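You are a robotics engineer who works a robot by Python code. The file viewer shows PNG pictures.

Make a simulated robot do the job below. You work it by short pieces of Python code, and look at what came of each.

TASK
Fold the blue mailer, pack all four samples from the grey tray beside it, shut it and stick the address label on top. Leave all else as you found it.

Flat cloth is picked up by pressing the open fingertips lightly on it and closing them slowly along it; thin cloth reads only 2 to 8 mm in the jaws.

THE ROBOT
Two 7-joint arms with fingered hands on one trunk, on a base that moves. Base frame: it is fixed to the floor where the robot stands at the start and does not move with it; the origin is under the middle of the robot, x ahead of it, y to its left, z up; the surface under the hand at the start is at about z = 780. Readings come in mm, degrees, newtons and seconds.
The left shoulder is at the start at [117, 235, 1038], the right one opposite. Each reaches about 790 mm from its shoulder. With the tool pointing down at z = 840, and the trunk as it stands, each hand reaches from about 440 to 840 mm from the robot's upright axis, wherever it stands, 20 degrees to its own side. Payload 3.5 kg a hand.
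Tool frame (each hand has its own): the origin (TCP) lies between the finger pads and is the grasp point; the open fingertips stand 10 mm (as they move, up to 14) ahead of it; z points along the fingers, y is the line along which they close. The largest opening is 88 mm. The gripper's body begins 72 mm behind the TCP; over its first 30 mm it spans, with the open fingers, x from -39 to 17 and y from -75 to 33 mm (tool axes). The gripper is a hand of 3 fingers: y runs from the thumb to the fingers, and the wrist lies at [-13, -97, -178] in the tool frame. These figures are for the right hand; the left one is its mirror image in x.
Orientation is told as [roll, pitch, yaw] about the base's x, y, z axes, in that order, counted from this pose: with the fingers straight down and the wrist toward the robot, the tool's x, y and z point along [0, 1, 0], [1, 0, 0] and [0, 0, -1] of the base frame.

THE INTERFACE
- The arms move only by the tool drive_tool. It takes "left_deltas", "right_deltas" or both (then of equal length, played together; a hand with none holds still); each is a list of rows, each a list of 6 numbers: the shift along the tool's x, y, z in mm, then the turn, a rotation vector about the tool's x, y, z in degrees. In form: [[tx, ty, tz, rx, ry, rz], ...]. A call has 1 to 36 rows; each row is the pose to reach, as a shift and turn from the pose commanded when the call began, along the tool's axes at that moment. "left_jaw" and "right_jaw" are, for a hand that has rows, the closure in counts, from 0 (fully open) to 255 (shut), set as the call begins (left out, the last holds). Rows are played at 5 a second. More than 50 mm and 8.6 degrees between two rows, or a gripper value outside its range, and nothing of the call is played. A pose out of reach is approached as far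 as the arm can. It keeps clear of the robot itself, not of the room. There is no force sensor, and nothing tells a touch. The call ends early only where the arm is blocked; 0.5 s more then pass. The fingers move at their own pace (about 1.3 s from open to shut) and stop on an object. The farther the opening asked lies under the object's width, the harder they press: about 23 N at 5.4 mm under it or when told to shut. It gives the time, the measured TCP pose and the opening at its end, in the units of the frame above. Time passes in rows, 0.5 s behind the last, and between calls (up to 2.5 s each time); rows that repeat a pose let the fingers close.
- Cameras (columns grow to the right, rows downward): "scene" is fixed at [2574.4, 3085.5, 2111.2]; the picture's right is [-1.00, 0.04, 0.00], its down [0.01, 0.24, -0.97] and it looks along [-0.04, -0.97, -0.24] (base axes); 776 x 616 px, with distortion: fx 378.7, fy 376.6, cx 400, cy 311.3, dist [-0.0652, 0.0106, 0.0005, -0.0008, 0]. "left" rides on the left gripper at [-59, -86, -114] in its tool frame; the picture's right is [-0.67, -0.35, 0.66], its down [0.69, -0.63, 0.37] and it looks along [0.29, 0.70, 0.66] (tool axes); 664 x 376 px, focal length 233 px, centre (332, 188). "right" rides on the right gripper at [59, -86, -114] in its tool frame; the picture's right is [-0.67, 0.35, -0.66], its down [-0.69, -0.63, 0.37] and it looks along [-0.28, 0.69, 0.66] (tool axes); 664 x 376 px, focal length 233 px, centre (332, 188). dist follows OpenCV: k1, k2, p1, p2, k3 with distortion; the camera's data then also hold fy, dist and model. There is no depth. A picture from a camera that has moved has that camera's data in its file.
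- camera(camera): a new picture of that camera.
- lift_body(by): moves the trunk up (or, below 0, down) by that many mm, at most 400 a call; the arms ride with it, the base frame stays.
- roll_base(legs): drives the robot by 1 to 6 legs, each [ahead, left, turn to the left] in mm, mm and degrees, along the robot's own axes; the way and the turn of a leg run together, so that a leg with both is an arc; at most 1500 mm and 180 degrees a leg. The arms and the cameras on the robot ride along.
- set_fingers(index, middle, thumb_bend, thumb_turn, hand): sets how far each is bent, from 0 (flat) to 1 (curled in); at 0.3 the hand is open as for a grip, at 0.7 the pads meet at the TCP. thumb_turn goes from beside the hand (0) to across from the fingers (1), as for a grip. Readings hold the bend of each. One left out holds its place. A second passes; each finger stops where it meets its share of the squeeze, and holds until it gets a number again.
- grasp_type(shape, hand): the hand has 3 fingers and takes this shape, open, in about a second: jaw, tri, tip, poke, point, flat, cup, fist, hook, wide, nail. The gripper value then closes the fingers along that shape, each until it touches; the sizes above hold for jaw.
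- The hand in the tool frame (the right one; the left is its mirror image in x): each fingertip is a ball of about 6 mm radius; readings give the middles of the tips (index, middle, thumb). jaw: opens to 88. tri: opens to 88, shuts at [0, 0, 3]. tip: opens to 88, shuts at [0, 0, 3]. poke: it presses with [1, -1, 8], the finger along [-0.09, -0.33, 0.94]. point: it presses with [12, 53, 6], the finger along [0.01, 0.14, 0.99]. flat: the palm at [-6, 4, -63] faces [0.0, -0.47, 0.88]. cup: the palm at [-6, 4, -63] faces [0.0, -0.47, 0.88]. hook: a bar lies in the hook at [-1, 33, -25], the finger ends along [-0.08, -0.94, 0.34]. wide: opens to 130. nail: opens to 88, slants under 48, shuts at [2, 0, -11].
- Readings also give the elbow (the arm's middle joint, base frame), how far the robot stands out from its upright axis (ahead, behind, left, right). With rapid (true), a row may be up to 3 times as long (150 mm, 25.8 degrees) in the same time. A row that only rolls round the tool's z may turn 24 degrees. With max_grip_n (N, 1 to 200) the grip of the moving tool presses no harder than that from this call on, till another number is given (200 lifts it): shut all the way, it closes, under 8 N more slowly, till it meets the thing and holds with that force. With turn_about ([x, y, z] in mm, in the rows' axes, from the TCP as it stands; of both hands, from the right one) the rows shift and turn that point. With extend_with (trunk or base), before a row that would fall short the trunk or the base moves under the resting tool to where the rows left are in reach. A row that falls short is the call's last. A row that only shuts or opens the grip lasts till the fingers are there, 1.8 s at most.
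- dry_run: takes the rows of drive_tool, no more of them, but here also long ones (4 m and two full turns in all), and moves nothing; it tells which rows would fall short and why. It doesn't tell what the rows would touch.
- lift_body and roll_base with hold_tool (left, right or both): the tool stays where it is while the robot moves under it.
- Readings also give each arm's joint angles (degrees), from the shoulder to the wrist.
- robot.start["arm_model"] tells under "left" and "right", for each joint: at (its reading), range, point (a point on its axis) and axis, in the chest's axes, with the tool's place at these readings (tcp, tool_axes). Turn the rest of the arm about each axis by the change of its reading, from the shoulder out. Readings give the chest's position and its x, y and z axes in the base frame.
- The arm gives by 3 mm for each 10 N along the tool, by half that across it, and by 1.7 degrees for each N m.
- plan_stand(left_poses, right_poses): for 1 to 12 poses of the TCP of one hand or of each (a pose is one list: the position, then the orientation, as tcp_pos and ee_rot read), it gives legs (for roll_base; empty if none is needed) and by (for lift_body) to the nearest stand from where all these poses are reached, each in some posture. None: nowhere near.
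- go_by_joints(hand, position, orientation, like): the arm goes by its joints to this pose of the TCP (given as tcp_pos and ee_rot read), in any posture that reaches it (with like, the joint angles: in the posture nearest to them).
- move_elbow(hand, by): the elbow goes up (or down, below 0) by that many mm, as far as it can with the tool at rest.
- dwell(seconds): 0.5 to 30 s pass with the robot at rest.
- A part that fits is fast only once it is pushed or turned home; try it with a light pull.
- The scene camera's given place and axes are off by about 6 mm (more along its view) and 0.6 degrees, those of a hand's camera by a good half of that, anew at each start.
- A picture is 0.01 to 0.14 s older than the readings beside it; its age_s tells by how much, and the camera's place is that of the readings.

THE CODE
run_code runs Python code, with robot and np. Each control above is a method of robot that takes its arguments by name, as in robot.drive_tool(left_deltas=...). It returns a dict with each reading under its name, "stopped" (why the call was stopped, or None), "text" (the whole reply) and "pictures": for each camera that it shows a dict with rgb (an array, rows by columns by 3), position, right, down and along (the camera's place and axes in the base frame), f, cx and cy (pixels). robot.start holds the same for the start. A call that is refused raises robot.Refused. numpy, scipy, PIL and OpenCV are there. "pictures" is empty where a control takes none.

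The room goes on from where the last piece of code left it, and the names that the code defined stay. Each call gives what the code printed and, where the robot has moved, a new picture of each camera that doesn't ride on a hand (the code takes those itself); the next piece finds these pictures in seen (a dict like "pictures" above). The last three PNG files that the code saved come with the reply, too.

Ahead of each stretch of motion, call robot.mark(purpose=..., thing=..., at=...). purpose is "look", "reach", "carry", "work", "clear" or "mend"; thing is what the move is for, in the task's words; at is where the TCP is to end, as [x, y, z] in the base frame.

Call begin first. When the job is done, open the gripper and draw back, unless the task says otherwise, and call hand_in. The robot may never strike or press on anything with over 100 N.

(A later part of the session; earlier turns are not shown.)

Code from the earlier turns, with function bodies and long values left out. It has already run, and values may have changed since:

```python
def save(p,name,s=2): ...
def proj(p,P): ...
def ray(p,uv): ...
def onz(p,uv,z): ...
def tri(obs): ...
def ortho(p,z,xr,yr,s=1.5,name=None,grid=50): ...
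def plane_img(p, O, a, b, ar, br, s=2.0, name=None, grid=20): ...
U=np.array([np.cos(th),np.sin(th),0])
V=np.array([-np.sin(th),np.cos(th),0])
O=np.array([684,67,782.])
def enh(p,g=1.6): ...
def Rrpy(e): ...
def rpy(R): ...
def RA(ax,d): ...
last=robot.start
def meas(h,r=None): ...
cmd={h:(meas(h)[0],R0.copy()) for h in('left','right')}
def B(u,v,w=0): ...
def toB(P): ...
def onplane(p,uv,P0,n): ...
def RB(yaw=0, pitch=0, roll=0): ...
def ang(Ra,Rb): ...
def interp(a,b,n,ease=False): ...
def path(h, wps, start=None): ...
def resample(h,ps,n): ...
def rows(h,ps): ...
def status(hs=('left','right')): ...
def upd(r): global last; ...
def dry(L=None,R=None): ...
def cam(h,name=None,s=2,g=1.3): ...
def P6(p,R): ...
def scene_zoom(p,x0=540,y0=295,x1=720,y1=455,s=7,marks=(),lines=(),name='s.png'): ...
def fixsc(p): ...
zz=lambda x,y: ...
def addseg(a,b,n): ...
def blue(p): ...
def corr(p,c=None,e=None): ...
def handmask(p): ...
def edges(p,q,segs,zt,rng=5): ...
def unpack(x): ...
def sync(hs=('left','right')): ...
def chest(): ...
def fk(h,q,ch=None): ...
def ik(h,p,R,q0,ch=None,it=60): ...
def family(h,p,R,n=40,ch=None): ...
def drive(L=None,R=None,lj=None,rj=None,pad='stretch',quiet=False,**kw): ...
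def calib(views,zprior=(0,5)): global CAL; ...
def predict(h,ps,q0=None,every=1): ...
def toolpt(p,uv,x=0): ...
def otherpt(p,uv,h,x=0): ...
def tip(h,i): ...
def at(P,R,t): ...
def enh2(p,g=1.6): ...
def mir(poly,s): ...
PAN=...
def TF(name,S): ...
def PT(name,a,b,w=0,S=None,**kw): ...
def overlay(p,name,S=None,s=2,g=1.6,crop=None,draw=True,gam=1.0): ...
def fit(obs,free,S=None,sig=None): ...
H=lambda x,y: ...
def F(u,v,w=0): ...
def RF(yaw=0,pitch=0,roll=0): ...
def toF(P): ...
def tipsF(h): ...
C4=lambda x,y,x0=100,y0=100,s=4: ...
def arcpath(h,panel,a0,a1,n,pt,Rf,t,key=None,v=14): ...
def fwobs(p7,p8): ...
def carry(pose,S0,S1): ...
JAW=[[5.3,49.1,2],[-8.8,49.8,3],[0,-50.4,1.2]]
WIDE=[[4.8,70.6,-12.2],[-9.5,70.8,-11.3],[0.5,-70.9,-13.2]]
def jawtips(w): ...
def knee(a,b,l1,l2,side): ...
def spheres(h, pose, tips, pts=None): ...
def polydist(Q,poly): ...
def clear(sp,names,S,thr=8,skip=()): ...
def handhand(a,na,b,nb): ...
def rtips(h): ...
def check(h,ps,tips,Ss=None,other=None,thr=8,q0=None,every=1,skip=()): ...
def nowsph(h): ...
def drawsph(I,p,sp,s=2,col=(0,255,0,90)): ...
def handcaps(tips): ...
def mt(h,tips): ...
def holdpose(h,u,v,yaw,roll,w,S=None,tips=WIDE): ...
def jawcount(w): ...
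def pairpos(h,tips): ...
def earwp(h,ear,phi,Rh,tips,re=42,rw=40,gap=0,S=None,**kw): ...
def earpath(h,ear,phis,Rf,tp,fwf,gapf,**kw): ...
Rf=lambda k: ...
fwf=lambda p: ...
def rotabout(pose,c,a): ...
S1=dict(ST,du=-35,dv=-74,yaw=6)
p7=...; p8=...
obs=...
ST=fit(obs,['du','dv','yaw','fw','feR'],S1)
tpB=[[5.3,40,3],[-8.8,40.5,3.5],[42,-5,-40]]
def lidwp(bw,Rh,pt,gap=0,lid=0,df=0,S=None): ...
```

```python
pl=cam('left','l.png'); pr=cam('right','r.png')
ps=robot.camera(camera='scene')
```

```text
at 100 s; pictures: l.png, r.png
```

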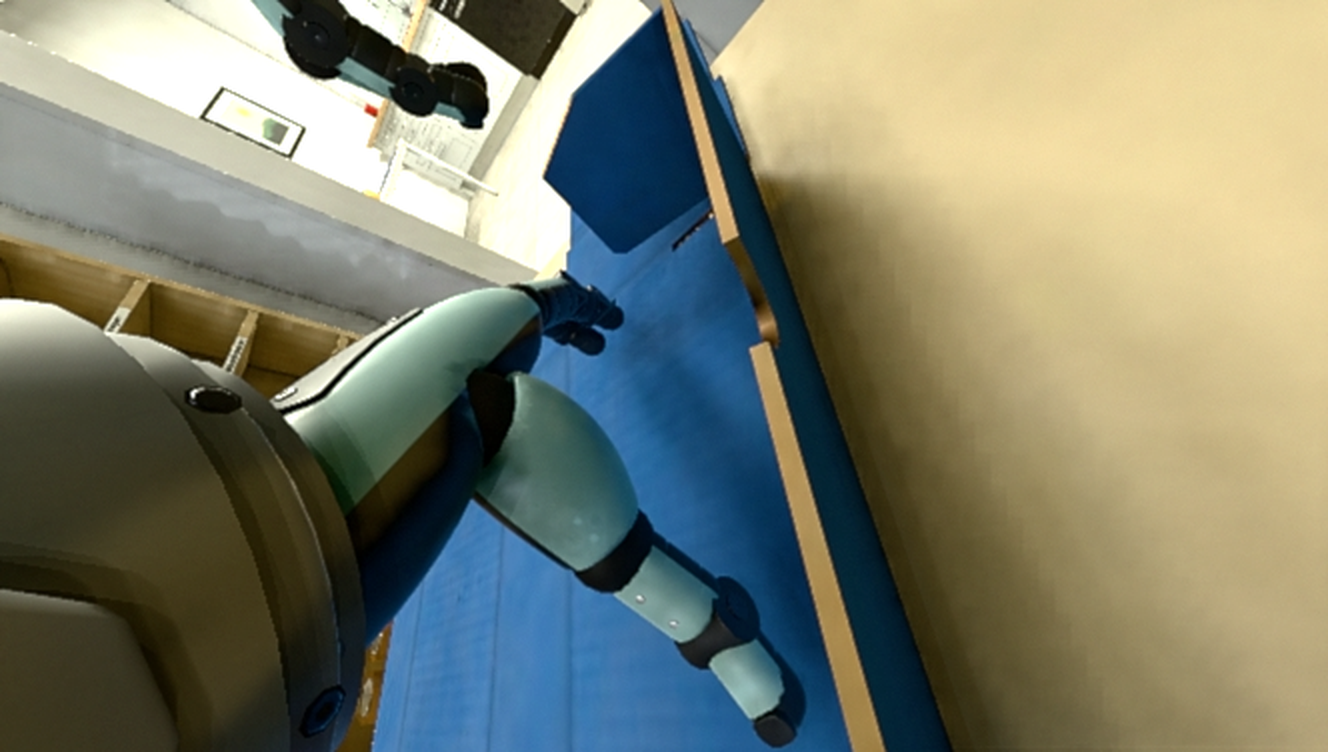

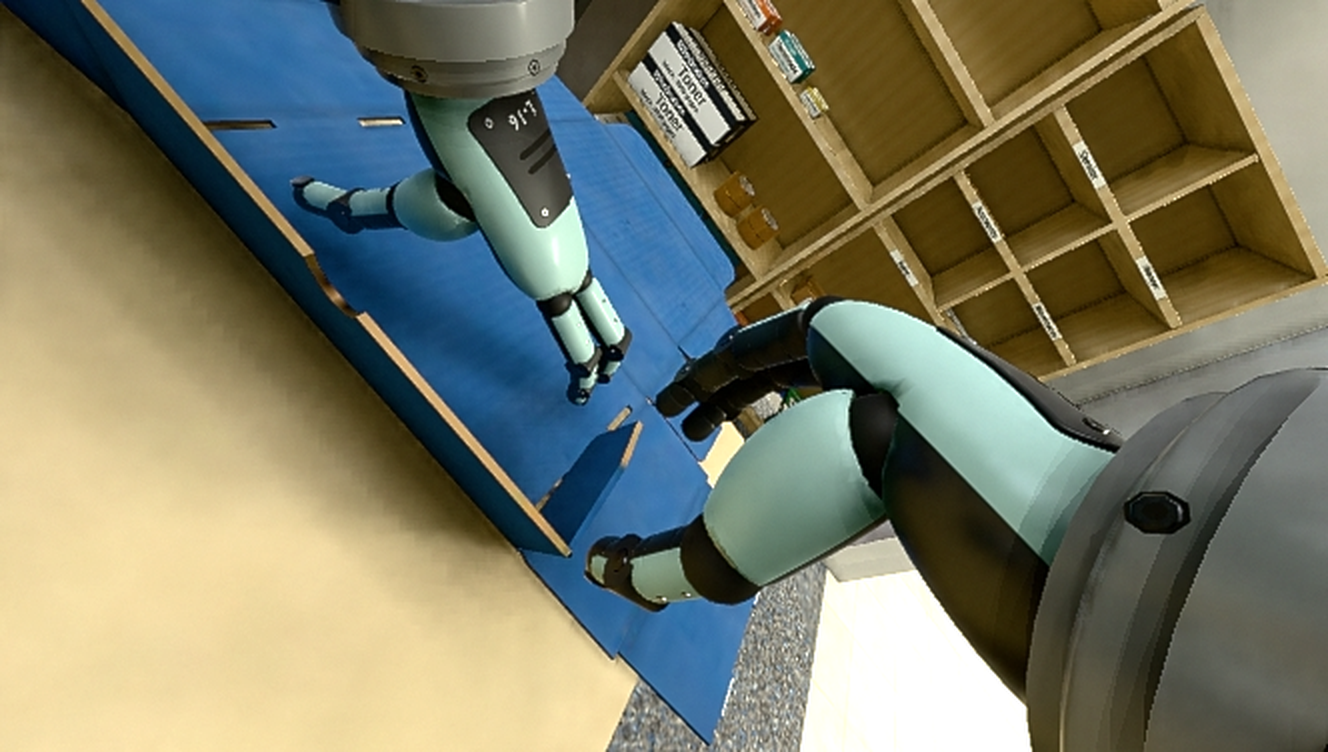

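```python
SHUT=[[5.2,6,3],[-8.9,6,3],[0,-6.6,3]]
def lidmax(bw,sp,n,S=None):
    # most forward lid crease angle (<=0) that clears spheres
    for lid in np.arange(0,-80,-2.):
        S_=dict(S or ST,bw=bw,lid=lid); c=clear(sp,n,S_,thr=0)
        if not any(k.split('-')[1] in('lid',) for k in c): return lid,{k:v for k,v in c.items() if k.split('-')[1] not in('floor',)}
    return None,c
ql=np.array(last['left_joint angles'],float)
for (u,v,yaw,roll) in [(-25,-21,-73,10),(-28,-15,-80,10),(-22,-15,-85,12),(-25,-10,-75,16),(-22,-10,-70,14),(-20,-10,-90,15)]:
    hp=holdpose('left',u,v,yaw,roll,0)
    q,e,pts=ik('left',hp[0],hp[1],ql); sp,n=spheres('left',hp,WIDE,pts)
    print((u,v,yaw,roll),'tips',[toF(hp[0]+hp[1]@t).tolist() for t in mt('left',WIDE)],q.round(),round(e,1),pts[3].round(),'wristF',toF(pts[5]))
    print('   ',clear(sp,n,ST,thr=8))
    for bw in (100,110,120,130,143): print('   ',bw,lidmax(bw,sp,n))
```

```text
(-25, -21, -73, 10) tips [[-10.9, -90.4, 6.0], [2.7, -86.4, 7.6], [-48.4, 46.1, 6.0]] [114.  50. -69.  94. 111. -66.   3.] 0.0 [466. 330. 924.] wristF [-71.5  68.4 170. ]
    {'thb-floor': -0.5, 'idx-floor': -0.5, 'mid-floor': 1.1, 'idx-feR': 3.9, 'thb-TABLE': 1.5, 'idx-TABLE': 1.5, 'mid-TABLE': 3.1}
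    100 (np.float64(0.0), {})
    110 (np.float64(0.0), {})
    120 (np.float64(-6.0), {'fore-tuck': -0.1, 'wrist-tuck': -0.5})
    130 (np.float64(-22.0), {})
    143 (np.float64(-40.0), {})
(-28, -15, -80, 10) tips [[-22.5, -85.6, 6.0], [-8.5, -83.3, 7.6], [-43.1, 54.5, 6.0]] [112.  50. -66.  93. 117. -69.  -7.] 0.0 [465. 333. 917.] wristF [-63.3  79.4 170. ]
    {'thb-floor': -0.5, 'idx-floor': -0.5, 'mid-floor': 1.1, 'thb-TABLE': 1.5, 'idx-TABLE': 1.5, 'mid-TABLE': 3.1}
    100 (np.float64(0.0), {})
    110 (np.float64(0.0), {})
    120 (np.float64(-10.0), {})
    130 (np.float64(-26.0), {})
    143 (np.float64(-44.0), {})
(-22, -15, -85, 12) tips [[-23.1, -85.8, 6.1], [-8.9, -84.7, 8.2], [-31.4, 55.5, 6.0]] [111.  49. -65.  90. 120. -70. -15.] 0.1 [466. 330. 912.] wristF [-55.1  81.9 169.4]
    {'thb-floor': -0.5, 'idx-floor': -0.4, 'mid-floor': 1.7, 'thb-TABLE': 1.5, 'idx-TABLE': 1.6, 'mid-TABLE': 3.7}
    100 (np.float64(0.0), {})
    110 (np.float64(0.0), {})
    120 (np.float64(-14.0), {})
    130 (np.float64(-28.0), {})
    143 (np.float64(-48.0), {})
(-25, -10, -75, 16) tips [[-14.5, -80.1, 6.1], [-0.9, -76.6, 9.2], [-47.4, 57.6, 6.0]] [113.  53. -68.  99. 105. -64.   2.] 0.0 [460. 344. 924.] wristF [-86.3  76.8 167.4]
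    {'thb-floor': -0.5, 'idx-floor': -0.4, 'mid-floor': 2.7, 'thb-TABLE': 1.5, 'idx-TABLE': 1.6, 'mid-TABLE': 4.7}
    100 (np.float64(0.0), {})
    110 (np.float64(0.0), {})
    120 (np.float64(0.0), {'fore-tuck': -1.3, 'wrist-tuck': -1.6})
    130 (np.float64(-16.0), {})
    143 (np.float64(-34.0), {})
(-22, -10, -70, 14) tips [[-5.1, -78.8, 6.0], [8.2, -74.1, 8.6], [-49.8, 55.5, 6.0]] [114.  52. -70.  98. 104. -64.   8.] 0.0 [461. 341. 929.] wristF [-84.8  72.9 168.5]
    {'thb-floor': -0.5, 'idx-floor': -0.5, 'mid-floor': 2.1, 'thb-TABLE': 1.5, 'idx-TABLE': 1.5, 'mid-TABLE': 4.1}
    100 (np.float64(0.0), {})
    110 (np.float64(0.0), {})
    120 (np.float64(-2.0), {})
    130 (np.float64(-16.0), {})
    143 (np.float64(-36.0), {})
(-20, -10, -90, 15) tips [[-27.8, -80.4, 5.9], [-13.7, -80.6, 8.7], [-23.9, 61.1, 6.0]] [110.  49. -63.  90. 121. -70. -22.] 0.0 [465. 334. 906.] wristF [-53.7  89.4 168. ]
    {'thb-floor': -0.5, 'idx-floor': -0.6, 'mid-floor': 2.2, 'thb-TABLE': 1.5, 'idx-TABLE': 1.4, 'mid-TABLE': 4.2}
    100 (np.float64(0.0), {})
    110 (np.float64(0.0), {})
    120 (np.float64(-14.0), {})
    130 (np.float64(-30.0), {})
    143 (np.float64(-48.0), {})
at 100 s; pictures: none, as the robot has not moved
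```

```python
from scipy.optimize import minimize
def dists(sp,S,panels):
    out={}
    for k in panels:
        R,t=TF(k,S); Q=(sp[:,:3]-t)@R; out[k]=np.hypot(polydist(Q[:,:2],PAN[k][3]),Q[:,2]+1)-1-sp[:,3]
    return out
def dtable(sp):
    Q=np.stack([(sp[:,:3]-O)@U,(sp[:,:3]-O)@V,sp[:,2]-O[2]],1)
    return np.hypot(polydist(Q[:,:2],[(108,-283),(108,2000),(-385,2000),(-385,-283)]),np.maximum(Q[:,2]+2,0))-sp[:,3]
SH={h:fk(h,last[h+'_joint angles'])[2][1] for h in('left','right')}; print(SH)
Vf=TF('floor',ST)[0][:,1]
def Rplate(phi,psi,rho): return RA(-Vf,phi)@RF(psi,0,rho)
stages=[ # bw,lid,df,panel,(a,b),psi,rho,phi
 (0,0,0,'dfR',(208,-142),5,58,0),
 (12,2,8,'dfR',(205,-138),8,66,8),
 (24,7,14,'dfR',(195,-128),14,78,20),
 (36,10,10,'dfR',(178,-113),22,88,33),
 (48,8,0,'lid',(155,-93),32,97,47),
 (62,3,0,'lid',(140,-85),42,101,62),
 (76,0,0,'bw',(132,-84),50,102,76),
 (90,0,0,'bw',(130,-84),55,102,90),
 (105,0,0,'bw',(128,-84),55,102,100),
 (120,-2,0,'bw',(126,-84),55,102,105),
 (132,-20,0,'bw',(124,-84),55,102,102),
 (143,-38,0,'bw',(122,-84),55,102,98)]
def scoop(st):
    bw,lid,df,pan,ab,psi,rho,phi=st; S=dict(ST,bw=bw,lid=lid,dfR=df); R=Rplate(phi,psi,rho)
    for g in np.arange(0,40,0.5):
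        p=at(PT(pan,ab[0],ab[1],-8.5-g,S=S),R,np.array(SHUT[0])); sp,n=spheres('right',(p,R),SHUT)
        d=dists(sp,S,['bw','lid','dfR']); m=np.isin(n,['idx','mid','thb'])
        if min(x[m].min() for x in d.values())>=-0.2: break
    return (p,R),S,g
qf=np.array([152,71,-95,124,52,-91,59.])
Ps=[];Ss=[]
for st in stages:
    w,S,g=scoop(st); Ps.append(w); Ss.append(S); wr=w[0]+w[1]@np.array([-13,-97,-178.])
    print(st[0],'g',g,'tcpF',toF(w[0]),'wrF',toF(wr),'reach',round(np.linalg.norm(wr-SH['right'])),np.round(rpy(w[1])))
hp=holdpose('left',-24,-12,-75,14,0); q,e,pts=ik('left',hp[0],hp[1],ql); oth=spheres('left',hp,WIDE,pts)
check('right',Ps,SHUT,Ss,other=oth,q0=qf,thr=10)
print()
check('right',Ps,SHUT,Ss,other=oth,thr=-10)
```

```text
{'left': array([180.36745066, 231.57019136, 904.43206864]), 'right': array([ 176.90937935, -229.75915846,  915.40701981])}
0 g 18.5 tcpF [ 202.5 -147.8  -29.8] wrF [ 119.6 -313.5   53.5] reach 556 [58.  0. -4.]
12 g 10.0 tcpF [ 199.7 -145.7   14.2] wrF [ 119.2 -325.5   64. ] reach 555 [65. -8. -1.]
24 g 0.0 tcpF [ 177.9 -134.4   51.4] wrF [ 121.3 -329.4   56.6] reach 559 [ 73. -19.   6.]
36 g 0.0 tcpF [ 154.7 -119.3   60.1] wrF [ 139.  -321.    41.8] reach 578 [ 74. -30.  17.]
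48 g 0.0 tcpF [131.  -98.2  56.1] wrF [ 163.5 -298.1   40.2] reach 602 [ 67. -38.  33.]
62 g 0.0 tcpF [110.8 -90.5  55.8] wrF [ 172.4 -283.4   72. ] reach 606 [ 49. -41.  53.]
76 g 0.0 tcpF [ 94.2 -89.8  57.5] wrF [ 159.1 -274.3  112.4] reach 591 [ 30. -39.  69.]
90 g 0.0 tcpF [ 79.2 -90.   61.1] wrF [ 128.9 -267.8  145.8] reach 560 [ 12. -35.  81.]
105 g 0.0 tcpF [ 63.2 -90.   59.9] wrF [  97.4 -267.8  152. ] reach 529 [ -0. -34.  88.]
120 g 0.0 tcpF [ 48.5 -90.   54.3] wrF [  74.6 -267.8  149.1] reach 506 [ -6. -34.  91.]
132 g 0.0 tcpF [ 38.7 -90.   46.4] wrF [  69.8 -267.8  139.7] reach 501 [ -3. -34.  89.]
143 g 2.0 tcpF [ 32.9 -90.   39.2] wrF [  70.4 -267.8  130. ] reach 502 [  2. -35.  87.]
0 [96, 57, -63, 53, 143, -39, 23]  ez 858 {'thb-dfR': 9.6, 'idx-dfR': -0.1} (175.4, 'cam', 'mid')
1 [92, 57, -52, 53, 150, -42, 12]  ez 847 {'thb-dfR': 6.2, 'idx-dfR': 0.0} (181.9, 'thb', 'mid')
2 [88, 52, -37, 51, 161, -52, -3]  ez 823 {'thb-dfR': 0.3, 'idx-dfR': 0.0} (164.6, 'thb', 'mid')
3 [89, 42, -22, 39, 162, -75, -8]  ez 810 {'idx-lid': 6.2, 'thb-dfR': 1.5, 'idx-dfR': 0.0, 'palm-dfR': 7.7} (144.0, 'thb', 'mid')
4 [99, 34, -12, 18, 162, -103, -11] IKERR 8 ez 875 {'thb-bw': 4.8, 'thb-lid': 3.4, 'idx-lid': 0.0, 'thb-beR': 3.7, 'thb-dfR': 1.9, 'idx-dfR': 2.7, 'palm-dfR': 5.2} (119.7, 'thb', 'mid')
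5 [100, 35, -15, 24, 162, -112, -13] IKERR 17 ez 892 {'thb-bw': 4.8, 'idx-bw': 1.5, 'thb-lid': 5.7, 'idx-lid': 0.0, 'thb-beR': 4.6, 'thb-dfR': 5.3, 'idx-dfR': 4.1, 'palm-dfR': 5.0} (101.9, 'thb', 'mid')
6 [104, 36, -18, 23, 157, -116, -20]  ez 872 {'thb-bw': 5.1, 'idx-bw': -0.0, 'thb-lid': 9.8, 'idx-lid': 0.5, 'palm-lid': 7.4, 'thb-beR': 5.1, 'thb-dfR': 4.7, 'idx-dfR': 4.3, 'palm-dfR': 3.2} (85.4, 'idx', 'mid')
7 [96, 41, -19, 49, 148, -105, -23]  ez 841 {'thb-bw': 5.1, 'idx-bw': -0.0, 'idx-lid': 0.5, 'palm-lid': 4.5, 'thb-beR': 5.1, 'thb-dfR': 4.5, 'idx-dfR': 5.3, 'palm-dfR': 3.2} (70.8, 'idx', 'mid')
8 [89, 44, -17, 64, 142, -97, -27]  ez 818 {'thb-bw': 4.4, 'idx-bw': -0.0, 'idx-lid': 1.3, 'palm-lid': 10.0, 'thb-beR': 4.6, 'thb-dfR': 7.2, 'idx-dfR': 9.2, 'palm-dfR': 8.9} (54.8, 'idx', 'mid')
9 [85, 45, -15, 73, 139, -93, -29]  ez 802 {'thb-bw': 2.8, 'idx-bw': 0.0, 'idx-lid': 2.8, 'thb-beR': 3.5} (39.2, 'idx', 'mid')
10 [83, 46, -15, 75, 140, -93, -27]  ez 795 {'thb-bw': 0.3, 'idx-bw': 0.0, 'idx-lid': 5.1, 'thb-beR': 1.6} (28.2, 'idx', 'mid')
11 [82, 46, -16, 75, 141, -93, -25]  ez 792 {'thb-bw': -0.1, 'idx-bw': 2.0, 'idx-lid': 8.6, 'thb-beR': 1.4} (21.9, 'idx', 'mid')

0 [87, 51, -35, 54, -90, 50, -170] IKERR 3 ez 815 {} (175.4, 'cam', 'mid')
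1 [78, 45, -11, 61, -106, 56, -170] IKERR 41 ez 803 {} (181.9, 'thb', 'mid')
2 [69, 42, 0, 69, -105, 54, -170] IKERR 118 ez 764 {} (164.6, 'thb', 'mid')
3 [61, 39, 6, 75, -105, 55, -170] IKERR 223 ez 731 {} (144.0, 'thb', 'mid')
4 [53, 40, 7, 79, -105, 56, -170] IKERR 332 ez 715 {} (119.7, 'thb', 'mid')
5 [47, 48, 6, 85, -105, 54, -170] IKERR 418 ez 741 {} (101.9, 'thb', 'mid')
6 [41, 65, 5, 93, -105, 43, -170] IKERR 464 ez 813 {} (85.4, 'idx', 'mid')
7 [37, 89, 4, 102, -105, 23, -170] IKERR 460 ez 939 {} (70.8, 'idx', 'mid')
8 [139, 58, -130, 65, -129, -77, -83]  ez 1017 {} (54.8, 'idx', 'mid')
9 [142, 61, -131, 74, -131, -69, -93]  ez 1028 {} (39.2, 'idx', 'mid')
10 [141, 62, -132, 76, -131, -69, -92]  ez 1027 {} (28.2, 'idx', 'mid')
11 [140, 61, -132, 76, -130, -70, -89]  ez 1022 {} (21.9, 'idx', 'mid')
at 100 s; pictures: none, as the robot has not moved
```

```python
stages=[ # bw,lid,df,panel,(a,b),psi,rho,phi
 (0,0,0,'dfR',(208,-142),5,58,0),
 (12,2,8,'dfR',(205,-138),8,66,8),
 (24,7,14,'dfR',(197,-130),10,75,20),
 (36,12,14,'dfR',(186,-119),13,82,35),
 (48,14,14,'dfR',(174,-107),18,87,50),
 (61,10,14,'lid',(160,-95),26,90,64),
 (75,4,10,'lid',(143,-87),38,95,78),
 (90,0,4,'bw',(131,-84),50,99,92),
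 (105,0,0,'bw',(128,-84),56,101,102),
 (120,-2,0,'bw',(126,-84),60,101,106),
 (132,-20,0,'bw',(124,-84),62,101,106),
 (143,-38,0,'bw',(122,-84),62,101,104)]
Ps=[];Ss=[]
for st in stages:
    w,S,g=scoop(st); Ps.append(w); Ss.append(S); wr=w[0]+w[1]@np.array([-13,-97,-178.])
    print(st[0],'g',g,'tcpF',toF(w[0]),'wrF',toF(wr),'reach',round(np.linalg.norm(wr-SH['right'])),np.round(rpy(w[1])))
family('right',*Ps[0],n=30)
print(); family('right',*Ps[5],n=30)
print(); family('right',*Ps[-1],n=30)
```

```text
0 g 18.5 tcpF [ 202.5 -147.8  -29.8] wrF [ 119.6 -313.5   53.5] reach 556 [58.  0. -4.]
12 g 10.0 tcpF [ 199.7 -145.7   14.2] wrF [ 119.2 -325.5   64. ] reach 555 [65. -8. -1.]
24 g 1.5 tcpF [ 179.7 -136.6   51.7] wrF [ 107.1 -326.    60.9] reach 544 [ 71. -20.   2.]
36 g 0.0 tcpF [ 156.8 -125.2   68.7] wrF [ 105.4 -320.6   47.2] reach 544 [ 73. -34.   7.]
48 g 0.0 tcpF [ 136.6 -113.6   75.1] wrF [ 115.5 -313.3   44.3] reach 554 [ 67. -47.  18.]
61 g 0.0 tcpF [ 117.6 -100.3   74.6] wrF [ 125.2 -302.8   60.7] reach 561 [ 48. -54.  39.]
75 g 1.0 tcpF [ 98.4 -92.7  67.7] wrF [ 132.9 -291.3   93.1] reach 565 [ 24. -50.  66.]
90 g 1.0 tcpF [ 80.2 -90.   62. ] wrF [ 118.4 -276.   134.1] reach 549 [  6. -40.  83.]
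105 g 0.0 tcpF [ 63.1 -90.1  60.3] wrF [  90.4 -266.8  156.6] reach 522 [ -3. -33.  89.]
120 g 0.0 tcpF [ 48.3 -90.2  55. ] wrF [  65.5 -260.3  164.7] reach 498 [ -7. -29.  90.]
132 g 0.0 tcpF [ 38.5 -90.2  47.6] wrF [  54.1 -256.7  162.9] reach 487 [ -7. -27.  89.]
143 g 0.5 tcpF [ 31.9 -90.2  39.4] wrF [  51.4 -256.7  154.1] reach 484 [ -5. -27.  88.]
[ 82.  31.   9.  52.  86. -76.  40.] [ 440. -313.  766.]
[ 89.  17.  43.  53.  61. -92.  35.] [ 453. -246.  769.]
[ 82.  39.  -8.  52.  98. -66.  40.] [ 436. -342.  779.]
[ 97.  10.  65.  53.  45. -98.  27.] [ 462. -211.  793.]
[ 93.  55. -54.  53. 134. -43.  28.] [ 435. -387.  845.]
[103.  59. -80.  53. 162. -35.  12.] [ 439. -388.  885.]
[ 115.   59. -107.   53. -162.  -33.   -9.] [ 446. -375.  923.]
[129.  20. 145.  52. -30. -82. -15.] [ 480. -209.  938.]
[ 126.   53. -135.   53. -124.  -39.  -25.] [ 456. -346.  954.]
[  85.   24.   26.   52. -155.   85.  170.] [ 446. -279.  762.]
[  86.   21.   32.   52. -162.   87.  166.] [ 448. -267.  763.]
[114.   9. 105.  53. 131.  97. 128.] [ 476. -182.  864.]
[128.  18. 142.  52. 105.  83. 118.] [ 480. -206.  933.]
[ 126.   53. -136.   52.   37.   40.  134.] [ 456. -345.  955.]

[ 86.  25.  22.  50. 128. -99. -14.] [ 450. -280.  771.]
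[ 84.  34.   1.  50. 145. -86. -22.] [ 444. -319.  779.]
[ 86.  42. -18.  50. 162. -78. -31.] [ 441. -347.  798.]
[ 105.    9.   81.   51.   91. -137.   -2.] [ 470. -192.  827.]
[ 109.    8.   91.   51.   84. -142.   -3.] [ 473. -186.  844.]
[ 112.   58.  -97.   51. -121.  -77.  -64.] [ 449. -372.  911.]
[ 129.   19.  145.   50.   23. -141.  -30.] [ 480. -207.  937.]
[  90.   18.   38.   50. -133.  109.  101.] [ 455. -251.  775.]
[  96.   12.   59.   50. -162.  124.   90.] [ 463. -217.  795.]
[ 85.  42. -16.  50. -64.  79. 105.] [ 441. -345.  796.]
[108.  58. -89.  51.   9.  75.  76.] [ 447. -375.  899.]
[125.  15. 133.  50. 103. 146.  43.] [ 480. -195.  919.]
[125.  15. 133.  50. 103. 146.  43.] [ 480. -195.  919.]
[ 122.   54. -124.   50.   34.   87.   62.] [ 456. -350.  943.]
[ 128.   49. -143.   50.   46.   96.   55.] [ 462. -327.  961.]

[  88.    9.   32.   81.  126. -159.   14.] [ 444. -206.  755.]
[  88.    8.   33.   81.  127. -162.   16.] [ 444. -202.  756.]
[  81.   30.    5.   81.  124. -116.   -9.] [ 437. -308.  757.]
[  81.   40.   -7.   81.  128. -102.  -16.] [ 433. -347.  777.]
[ 92.  61. -42.  81. 147. -73. -37.] [ 421. -412.  862.]
[ 138.   67. -119.   82. -154.  -57.  -84.] [ 412. -391. 1018.]
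[ 151.    7.  145.   81.  -23. -133.  -82.] [ 432. -123. 1037.]
[ 149.   60. -141.   81. -131.  -62.  -96.] [ 413. -356. 1056.]
[  84.   18.   20.   81. -162.  137.   77.] [ 442. -252.  748.]
[  81.   29.    6.   81. -136.  118.   92.] [ 437. -304.  756.]
[ 85.  52. -24.  81. -93.  85. 104.] [ 426. -389.  818.]
[ 92.  61. -41.  81. -74.  74. 102.] [ 421. -411.  859.]
[109.  69. -73.  82. -45.  61.  92.] [ 415. -421.  930.]
[142.  -2. 126.  82.  53. 162. -17.] [438. -91. 984.]
[142.  -2. 126.  82.  53. 162. -17.] [438. -91. 984.]
[142.  -2. 126.  82.  53. 162. -17.] [438. -91. 984.]
[142.  -2. 126.  82.  53. 162. -17.] [438. -91. 984.]
[ 137.   67. -118.   82.   -6.   56.   67.] [ 412. -393. 1016.]
[150.   6. 143.  81.  59. 136.  -1.] [ 433. -118. 1031.]
at 100 s; pictures: none, as the robot has not moved
```

```python
def jsim(h,qa,qb,tips,other=None,n=12,S=None):
    for t in np.linspace(0,1,n+1):
        q=np.array(qa)*(1-t)+np.array(qb)*t; out=fk(h,q); p,R,pts=out[0],out[1],out[2]
        sp,nm=spheres(h,(p,R),tips,pts)
        print(round(t,2),'F',toF(p).round(),'base',p.round(),clear(sp,nm,S or ST,thr=40),handhand(sp,nm,*other) if other is not None else '')
R0s=Ps[0][1]
pre=(F(205,-215,10),R0s)
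qB,e,pts=ik('right',pre[0],pre[1],np.array([84,42,-16,55,105,-60,38.])); print(qB.round(),e,pts[3].round(),np.round(rpy(pre[1]),1),pre[0].round())
qr=np.array(last['right_joint angles'],float)
jsim('right',qr,qB,rtips('right'),oth)
```

```text
[ 85.  50. -13.  49. 112. -70.  38.] 0.011452612783756639 [ 429. -383.  815.] [58.  0. -4.] [ 817. -252.  792.]
0.0 F [ -68. -107.  101.] base [ 565. -102.  883.] {'thb-fw': 27.1, 'thb-feR': 29.1, 'idx-feR': 24.3, 'mid-feR': 26.9} (51.7, 'idx', 'palm')
0.08 F [-96. -46. 108.] base [546. -38. 890.] {'idx-fw': 34.8, 'mid-fw': 31.6} (19.2, 'idx', 'palm')
0.17 F [-119.   10.  146.] base [533.  21. 929.] {} (2.7, 'idx', 'flange')
0.25 F [-120.   50.  214.] base [537.  61. 996.] {} (-19.3, 'idx', 'wrist')
0.33 F [-90.  62. 293.] base [ 569.   68. 1075.] {} (20.2, 'mid', 'wrist')
0.42 F [-27.  42. 360.] base [ 628.   39. 1142.] {} (85.3, 'palm', 'wrist')
0.5 F [ 59.  -5. 391.] base [ 706.  -21. 1173.] {} (148.5, 'palm', 'wrist')
0.58 F [149. -67. 375.] base [ 785.  -97. 1157.] {} (210.7, 'palm', 'wrist')
0.67 F [ 220. -128.  313.] base [ 846. -168. 1095.] {} (211.6, 'cam', 'mid')
0.75 F [ 260. -174.  224.] base [ 878. -220. 1006.] {} (194.1, 'cam', 'mid')
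0.83 F [ 264. -200.  130.] base [ 878. -246.  912.] {} (191.7, 'cam', 'mid')
0.92 F [ 241. -210.   56.] base [ 853. -252.  838.] {} (207.4, 'cam', 'mid')
1.0 F [ 205. -215.   10.] base [ 817. -252.  792.] {'thb-TABLE': 34.7} (208.2, 'thb', 'mid')
at 100 s; pictures: none, as the robot has not moved
```

```python
via=(F(90,-260,110),RF(-5,25,15))
Pv=path('right',[via])
out=predict('right',Pv,every=3)
jsim('right',out[-1][0],qB,SHUT,oth)
r=dry(R=Pv)
```

```text
2 [ 144.   86.  -97.  123. -138.   78. -118.] e 0.0 elb [ 339. -455. 1035.] wr [ 489. -210. 1028.]
5 [ 136.   94.  -97.  114. -145.   60. -110.] e 0.0 elb [ 312. -485. 1008.] wr [ 528. -296. 1004.]
0.0 F [  90. -260.  110.] base [ 697. -278.  892.] {} (186.0, 'cam', 'mid')
0.08 F [  84. -196.  125.] base [ 700. -214.  907.] {} (153.0, 'thb', 'mid')
0.17 F [  78. -140.  166.] base [ 704. -158.  948.] {} (148.4, 'thb', 'mid')
0.25 F [  82. -107.  227.] base [ 713. -126. 1009.] {} (177.4, 'mid', 'palm')
0.33 F [ 101. -104.  291.] base [ 732. -126. 1073.] {} (214.3, 'palm', 'palm')
0.42 F [ 137. -132.  338.] base [ 763. -159. 1120.] {} (245.1, 'palm', 'palm')
0.5 F [ 185. -181.  352.] base [ 803. -215. 1134.] {} (252.5, 'wrist', 'mid')
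0.58 F [ 233. -233.  324.] base [ 842. -274. 1106.] {} (255.6, 'fore', 'mid')
0.67 F [ 269. -272.  258.] base [ 872. -318. 1040.] {} (256.8, 'fore', 'mid')
0.75 F [ 283. -285.  173.] base [ 883. -333.  955.] {} (238.9, 'cam', 'mid')
0.83 F [ 272. -272.   92.] base [ 874. -318.  874.] {} (219.7, 'cam', 'mid')
0.92 F [ 242. -243.   35.] base [ 850. -285.  817.] {} (220.1, 'cam', 'mid')
1.0 F [ 205. -215.   10.] base [ 817. -252.  792.] {} (221.4, 'thb', 'mid')
every row is in reach
right fingertips at the last pose, as now bent (base frame): [[727.0, -279.0, 903.0], [725.0, -294.0, 900.0], [670.0, -271.0, 877.0]]
at 100 s; pictures: scene
```

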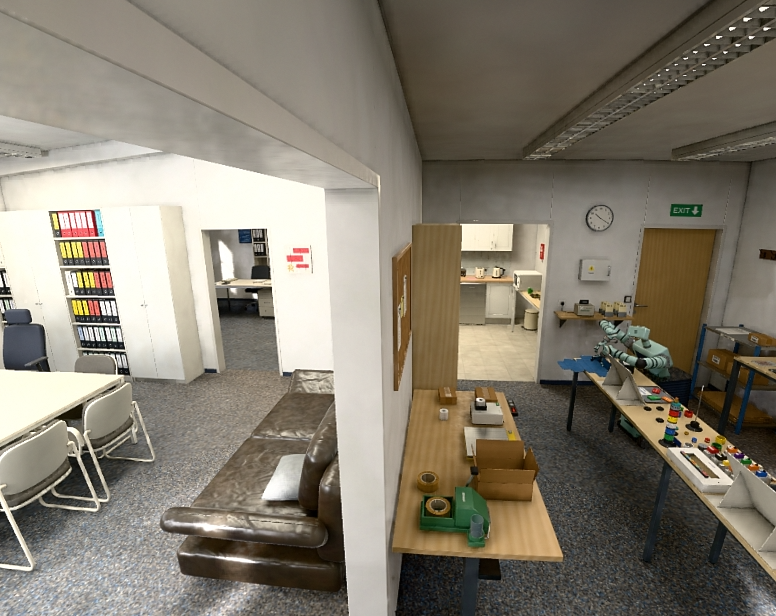

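```python
for via in [(F(150,-260,90),RF(-5,45,15)),(F(170,-250,100),RF(-10,50,25)),(F(180,-250,110),RF(-10,55,20))]:
    Pv=path('right',[via])
    out=predict('right',Pv,every=30)
    qa=out[-1][0]; P=[fk('right',qa*(1-t)+qB*t)[0] for t in np.linspace(0,1,21)]; P=np.array(P)
    d=P[-1]-P[0]; d/=np.linalg.norm(d); off=np.linalg.norm((P-P[0])-np.outer((P-P[0])@d,d),axis=1)
    print('max off',off.max().round(),'min z',P[:,2].min().round())
jsim('right',qa,qB,SHUT,oth)
```

```text
4 [ 137.   88. -102.  118. -162.   62. -102.] e 8.6 elb [ 337. -468. 1013.] wr [ 524. -253.  972.]
5 [ 114.   91.  -77.  112. -162.   55. -106.] e 29.7 elb [ 333. -491.  941.] wr [ 544. -297.  964.]
6 [  84.   92.  -47.  105. -162.   47. -109.] e 67.8 elb [ 316. -504.  885.] wr [ 556. -358.  945.]
max off 176.0 min z 783.0
4 [ 102.   87.  -61.  115. -162.   63. -112.] e 23.5 elb [ 335. -482.  979.] wr [ 534. -275.  970.]
5 [  82.   92.  -44.  109. -162.   49. -106.] e 76.8 elb [ 317. -503.  879.] wr [ 546. -344.  949.]
6 [  58.   60.   -1.  100. -162.   50. -147.] e 67.4 elb [ 327. -488.  819.] wr [ 575. -370.  904.]
max off 149.0 min z 766.0
4 [ 159.   80. -127.  117. -162.   59.  -89.] e 16.9 elb [ 340. -435. 1066.] wr [ 525. -231.  985.]
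5 [ 110.   88.  -69.  112. -162.   61. -112.] e 42.1 elb [ 336. -476.  993.] wr [ 547. -281.  982.]
6 [  91.   91.  -52.  105. -162.   48. -109.] e 85.1 elb [ 324. -500.  897.] wr [ 558. -346.  961.]
7 [  61.   57.   -4.   95. -162.   38. -150.] e 75.7 elb [ 357. -404.  717.] wr [ 587. -361.  885.]
max off 155.0 min z 761.0
0.0 F [ 187. -284.   88.] base [ 788. -317.  871.] {} (183.5, 'cam', 'mid')
0.08 F [ 179. -245.  112.] base [ 786. -278.  894.] {} (202.0, 'cam', 'mid')
0.17 F [ 174. -234.  152.] base [ 783. -265.  934.] {} (236.1, 'thb', 'mid')
0.25 F [ 179. -251.  193.] base [ 786. -284.  975.] {} (245.7, 'wrist', 'mid')
0.33 F [ 198. -292.  219.] base [ 798. -327. 1001.] {} (251.4, 'wrist', 'mid')
0.42 F [ 226. -342.  217.] base [ 818. -381.  999.] {} (256.8, 'wrist', 'mid')
0.5 F [ 256. -386.  185.] base [ 840. -428.  967.] {} (260.6, 'fore', 'mid')
0.58 F [ 279. -409.  130.] base [ 860. -454.  912.] {} (262.8, 'fore', 'idx')
0.67 F [ 289. -403.   68.] base [ 871. -450.  850.] {} (263.8, 'fore', 'idx')
0.75 F [ 284. -370.   14.] base [ 871. -417.  796.] {} (263.8, 'cam', 'mid')
0.83 F [ 265. -319.  -17.] base [ 860. -364.  765.] {} (231.2, 'cam', 'mid')
0.92 F [ 237. -263.  -18.] base [ 841. -304.  764.] {} (224.1, 'cam', 'mid')
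1.0 F [ 205. -215.   10.] base [ 817. -252.  792.] {} (221.4, 'thb', 'mid')
at 100 s; pictures: none, as the robot has not moved
```

```python
def fastpred(h,ps,q0=None):
    q=np.array(q0 if q0 is not None else last[h+'_joint angles'],float); em=0
    for p,R in ps: q,e,pts=ik(h,p,R,q); em=max(em,e)
    return q,em
res=[]
for pos in [(200,-230,50),(210,-200,70)]:
  for ori in [(-15,0,50),(-15,10,40),(-10,15,30),(-25,10,45),(0,15,35),(-5,5,45)]:
    Pv=path('right',[(F(60,-220,110),RF(ori[0]/2,ori[1]/2,ori[2]/2)),(F(*pos),RF(*ori))]); qa,em=fastpred('right',Pv)
    P=np.array([fk('right',qa*(1-t)+qB*t)[0] for t in np.linspace(0,1,21)])
    d=P[-1]-P[0]; s=np.clip((P-P[0])@d/(d@d),0,1); off=np.linalg.norm((P-P[0])-np.outer(s,d),axis=1)
    print(pos,ori,qa.round(),round(em,1),'max off',off.max().round(),'min z',P[:,2].min().round())
```

```text
(200, -230, 50) (-15, 0, 50) [ 114.   77.  -84.   76.  -90.   31. -120.] 0.2 max off 204.0 min z 784.0
(200, -230, 50) (-15, 10, 40) [ 118.   77.  -89.   81. -116.   33. -105.] 0.1 max off 213.0 min z 785.0
(200, -230, 50) (-10, 15, 30) [ 121.   76.  -91.   82. -122.   37. -112.] 0.1 max off 219.0 min z 785.0
(200, -230, 50) (-25, 10, 45) [ 117.   78.  -89.   87. -138.   38.  -79.] 0.0 max off 209.0 min z 785.0
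(200, -230, 50) (0, 15, 35) [ 115.   77.  -86.   75.  -87.   28. -146.] 0.2 max off 209.0 min z 783.0
(200, -230, 50) (-5, 5, 45) [ 112.   75.  -81.   70.  -76.   34. -148.] 0.2 max off 204.0 min z 782.0
(210, -200, 70) (-15, 0, 50) [ 117.   72.  -83.   72.  -94.   35. -118.] 0.1 max off 195.0 min z 784.0
(210, -200, 70) (-15, 10, 40) [ 120.   73.  -88.   77. -116.   37. -107.] 0.1 max off 199.0 min z 785.0
(210, -200, 70) (-10, 15, 30) [ 123.   71.  -90.   77. -121.   41. -114.] 0.1 max off 203.0 min z 786.0
(210, -200, 70) (-25, 10, 45) [ 120.   73.  -88.   83. -137.   42.  -82.] 0.0 max off 194.0 min z 785.0
(210, -200, 70) (0, 15, 35) [ 118.   72.  -85.   71.  -91.   32. -143.] 0.2 max off 200.0 min z 783.0
(210, -200, 70) (-5, 5, 45) [ 115.   71.  -81.   66.  -81.   37. -145.] 0.2 max off 197.0 min z 783.0
at 100 s; pictures: none, as the robot has not moved
```

```python
hp0=holdpose('left',-24,-12,-75,14,5); hp1=holdpose('left',-24,-12,-75,14,-9)
Lp=path('left',[(hp0[0],hp0[1],8),(hp1[0],hp1[1],4)])
via=(F(185,-235,125),RF(-10,10,35))
Rp=path('right',[(F(40,-200,125),RF(-5,7,15),45),via])
print(len(Lp),len(Rp))
check('left',Lp,WIDE,every=3)
check('right',Rp,SHUT,other=oth,every=2,thr=20)
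robot.mark(purpose='reach',thing='blue mailer: back wall',at=[float(x) for x in pre[0]])
r=drive(L=Lp,R=Rp,rj=255,max_grip_n=200)
print(tipsF('left'))
end=(F(205,-225,85),R0s)
qB2,e,pts=ik('right',end[0],end[1],np.array([88,50,-22,55,110,-65,38.])); print(qB2.round(),e,pts[3].round())
jsim('right',last['right_joint angles'],qB2,SHUT,nowsph('left'))
pr=cam('right','r.png')
```

```text
6 8
0 [115, 51, -68, 95, 111, -66, 3]  ez 929 {'thb-floor': 7.9} 
3 [113, 52, -68, 97, 108, -65, 1]  ez 921 {'thb-floor': -2.5, 'idx-floor': -2.5, 'mid-floor': 0.1, 'thb-TABLE': -0.5, 'idx-TABLE': -0.5, 'mid-TABLE': 2.1} 
5 [112, 51, -68, 97, 107, -64, 1]  ez 917 {'thb-floor': -7.1, 'idx-floor': -5.7, 'mid-floor': -6.9, 'thb-TABLE': -6.5, 'idx-TABLE': -6.5, 'mid-TABLE': -4.9} 
0 [149, 76, -95, 122, -128, 88, -121]  ez 1061 {} (70.6, 'idx', 'mid')
2 [145, 83, -94, 115, -126, 81, -122]  ez 1042 {} (114.0, 'idx', 'mid')
4 [139, 85, -93, 104, -122, 69, -122]  ez 1024 {} (160.3, 'thb', 'mid')
6 [131, 82, -89, 88, -112, 53, -124]  ez 1005 {} (208.5, 'thb', 'mid')
7 [127, 79, -87, 79, -104, 46, -129]  ez 994 {} (237.4, 'thb', 'mid')
{"left joints allow a turn about the tool's z of": [90.0, -140.0], "right joints allow a turn about the tool's z of": [80.0, -20.0]}
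t 103.2
left B [-48.2 -91.4  -6.5] err(B) [ 0.7 -1.5  8.2] aerr [-0.  -0.   0.1] w 129.1 tips [[-38.4, -160.8, 5.5], [-25.1, -159.1, 8.1], [-69.5, -24.0, 6.0]] q [114.0, 52.0, -69.0, 98.0, 108.0, -64.0, 1.0] elb [461.0, 340.0, 925.0]
right B [ 155.1 -314.4  125.4] err(B) [-0.8  2.3  0.4] aerr [-0.2 -0.   0.2] w 0.0 tips [[155.8, -307.2, 125.9], [154.6, -321.4, 119.4], [154.0, -314.2, 124.0]] q [129.0, 79.0, -89.0, 79.0, -104.0, 46.0, -128.0] elb [377.0, -443.0, 999.0]
[[-12.1, -82.7, 5.5], [1.2, -80.8, 8.1], [-45.7, 53.5, 6.0]]
[ 94.  55. -20.  46. 117. -74.  43.] 0.009391169213837742 [ 435. -390.  864.]
0.0 F [ 181. -234.  132.] base [ 790. -267.  914.] {} (235.2, 'thb', 'mid')
0.08 F [ 180. -183.  182.] base [ 798. -216.  964.] {} (233.8, 'thb', 'mid')
0.17 F [ 185. -160.  244.] base [ 806. -194. 1026.] {} (267.8, 'flange', 'mid')
0.25 F [ 197. -167.  302.] base [ 817. -203. 1084.] {} (276.7, 'wrist', 'mid')
0.33 F [ 218. -200.  342.] base [ 833. -240. 1124.] {} (281.9, 'wrist', 'mid')
0.42 F [ 245. -248.  351.] base [ 852. -291. 1133.] {} (284.0, 'fore', 'mid')
0.5 F [ 272. -295.  329.] base [ 871. -341. 1111.] {} (284.2, 'fore', 'mid')
0.58 F [ 292. -327.  279.] base [ 885. -376. 1061.] {} (284.1, 'fore', 'mid')
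0.67 F [ 299. -337.  216.] base [ 891. -387.  998.] {} (283.5, 'fore', 'mid')
0.75 F [ 291. -323.  154.] base [ 886. -372.  936.] {} (264.7, 'cam', 'mid')
0.83 F [ 270. -292.  107.] base [ 869. -338.  889.] {} (250.4, 'cam', 'mid')
0.92 F [ 240. -255.   84.] base [ 845. -297.  866.] {} (256.3, 'cam', 'mid')
1.0 F [ 205. -225.   85.] base [ 816. -262.  867.] {} (239.5, 'thb', 'mid')
at 103 s; pictures: scene, r.png
```

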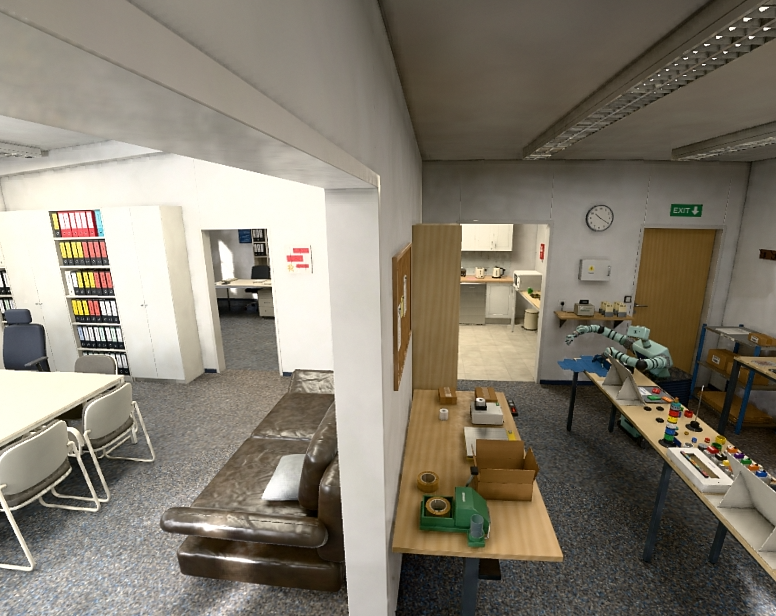

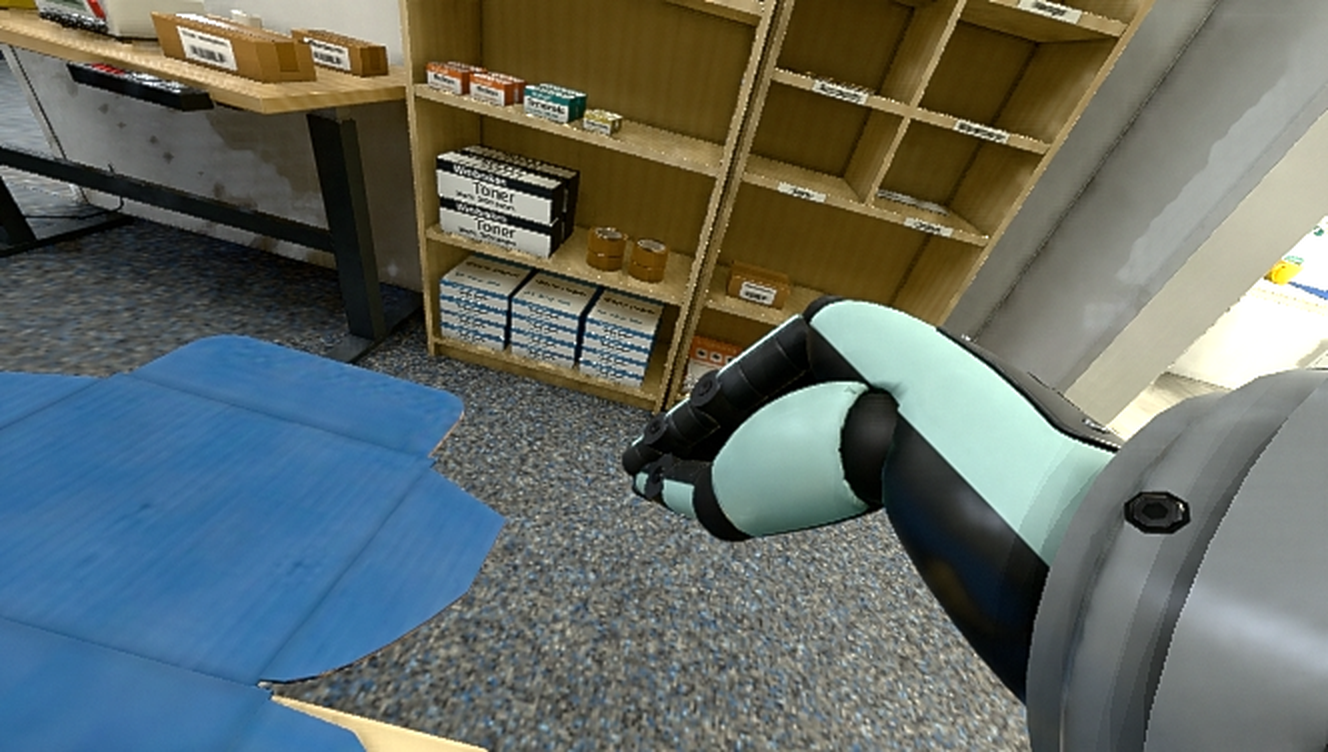

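```python
overlay(pr,'o.png',g=1.2)
pr_a=pr
try:
    r=robot.go_by_joints(hand='right',position=[float(x) for x in end[0]],orientation=[float(x) for x in rpy(end[1])],like=[float(x) for x in qB2])
    upd(r); print(r['text'][:600]); cmd['right']=end; status()
    pr=cam('right'); overlay(pr,'r.png',g=1.2)
except robot.Refused as e: print('refused',e)
```

```text
clock: 107.6
left_tcp_pos: [623.2, -16.8, 775.9]
left_ee_rot: [14.0, -1.0, -84.2]
left_grip_width: 128.4
left_shape: wide
left_bend: [0.13, 0.15, 0.0, 1.0]
left_fingertips: [[-4.5, 69.9, -12.5], [9.0, 71.9, -11.3], [-0.3, -71.3, -13.1]]
left_joint angles: [113.8, 51.9, -68.9, 97.6, 108.0, -64.2, 1.0]
left_elbow: [457.0, 341.5, 926.4]
right_tcp_pos: [816.1, -260.9, 867.3]
right_ee_rot: [58.1, 0.0, -4.3]
right_grip_width: 0.0
right_shape: jaw
right_bend: [0.72, 0.72, 0.75, 1.0]
right_fingertips: [[4.5, -2.6, 1.6], [-9.2, -0.2, 1.0], [-1.6, 1.5, -0.1]]
right_joint angles: [93.4, 55.3, -19.2, 48.4
left B [-48.5 -91.4  -6.1] err(B) [ 0.5 -1.5  8.6] aerr [-0.2 -0.  -0.2] w 128.4 tips [[-39.1, -160.9, 6.2], [-25.6, -159.6, 8.3], [-69.0, -22.8, 5.3]] q [114.0, 52.0, -69.0, 98.0, 108.0, -64.0, 1.0] elb [457.0, 342.0, 926.0]
right B [ 176.4 -306.3   85.3] err(B) [0.4 0.7 0.3] aerr [ 0.1 -0.  -0.3] w 0.0 tips [[173.6, -302.8, 88.3], [176.5, -310.3, 77.0], [178.0, -307.2, 84.0]] q [93.0, 55.0, -19.0, 48.0, 117.0, -74.0, 45.0] elb [434.0, -395.0, 860.0]
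at 108 s; pictures: scene, o.png, r.png
```

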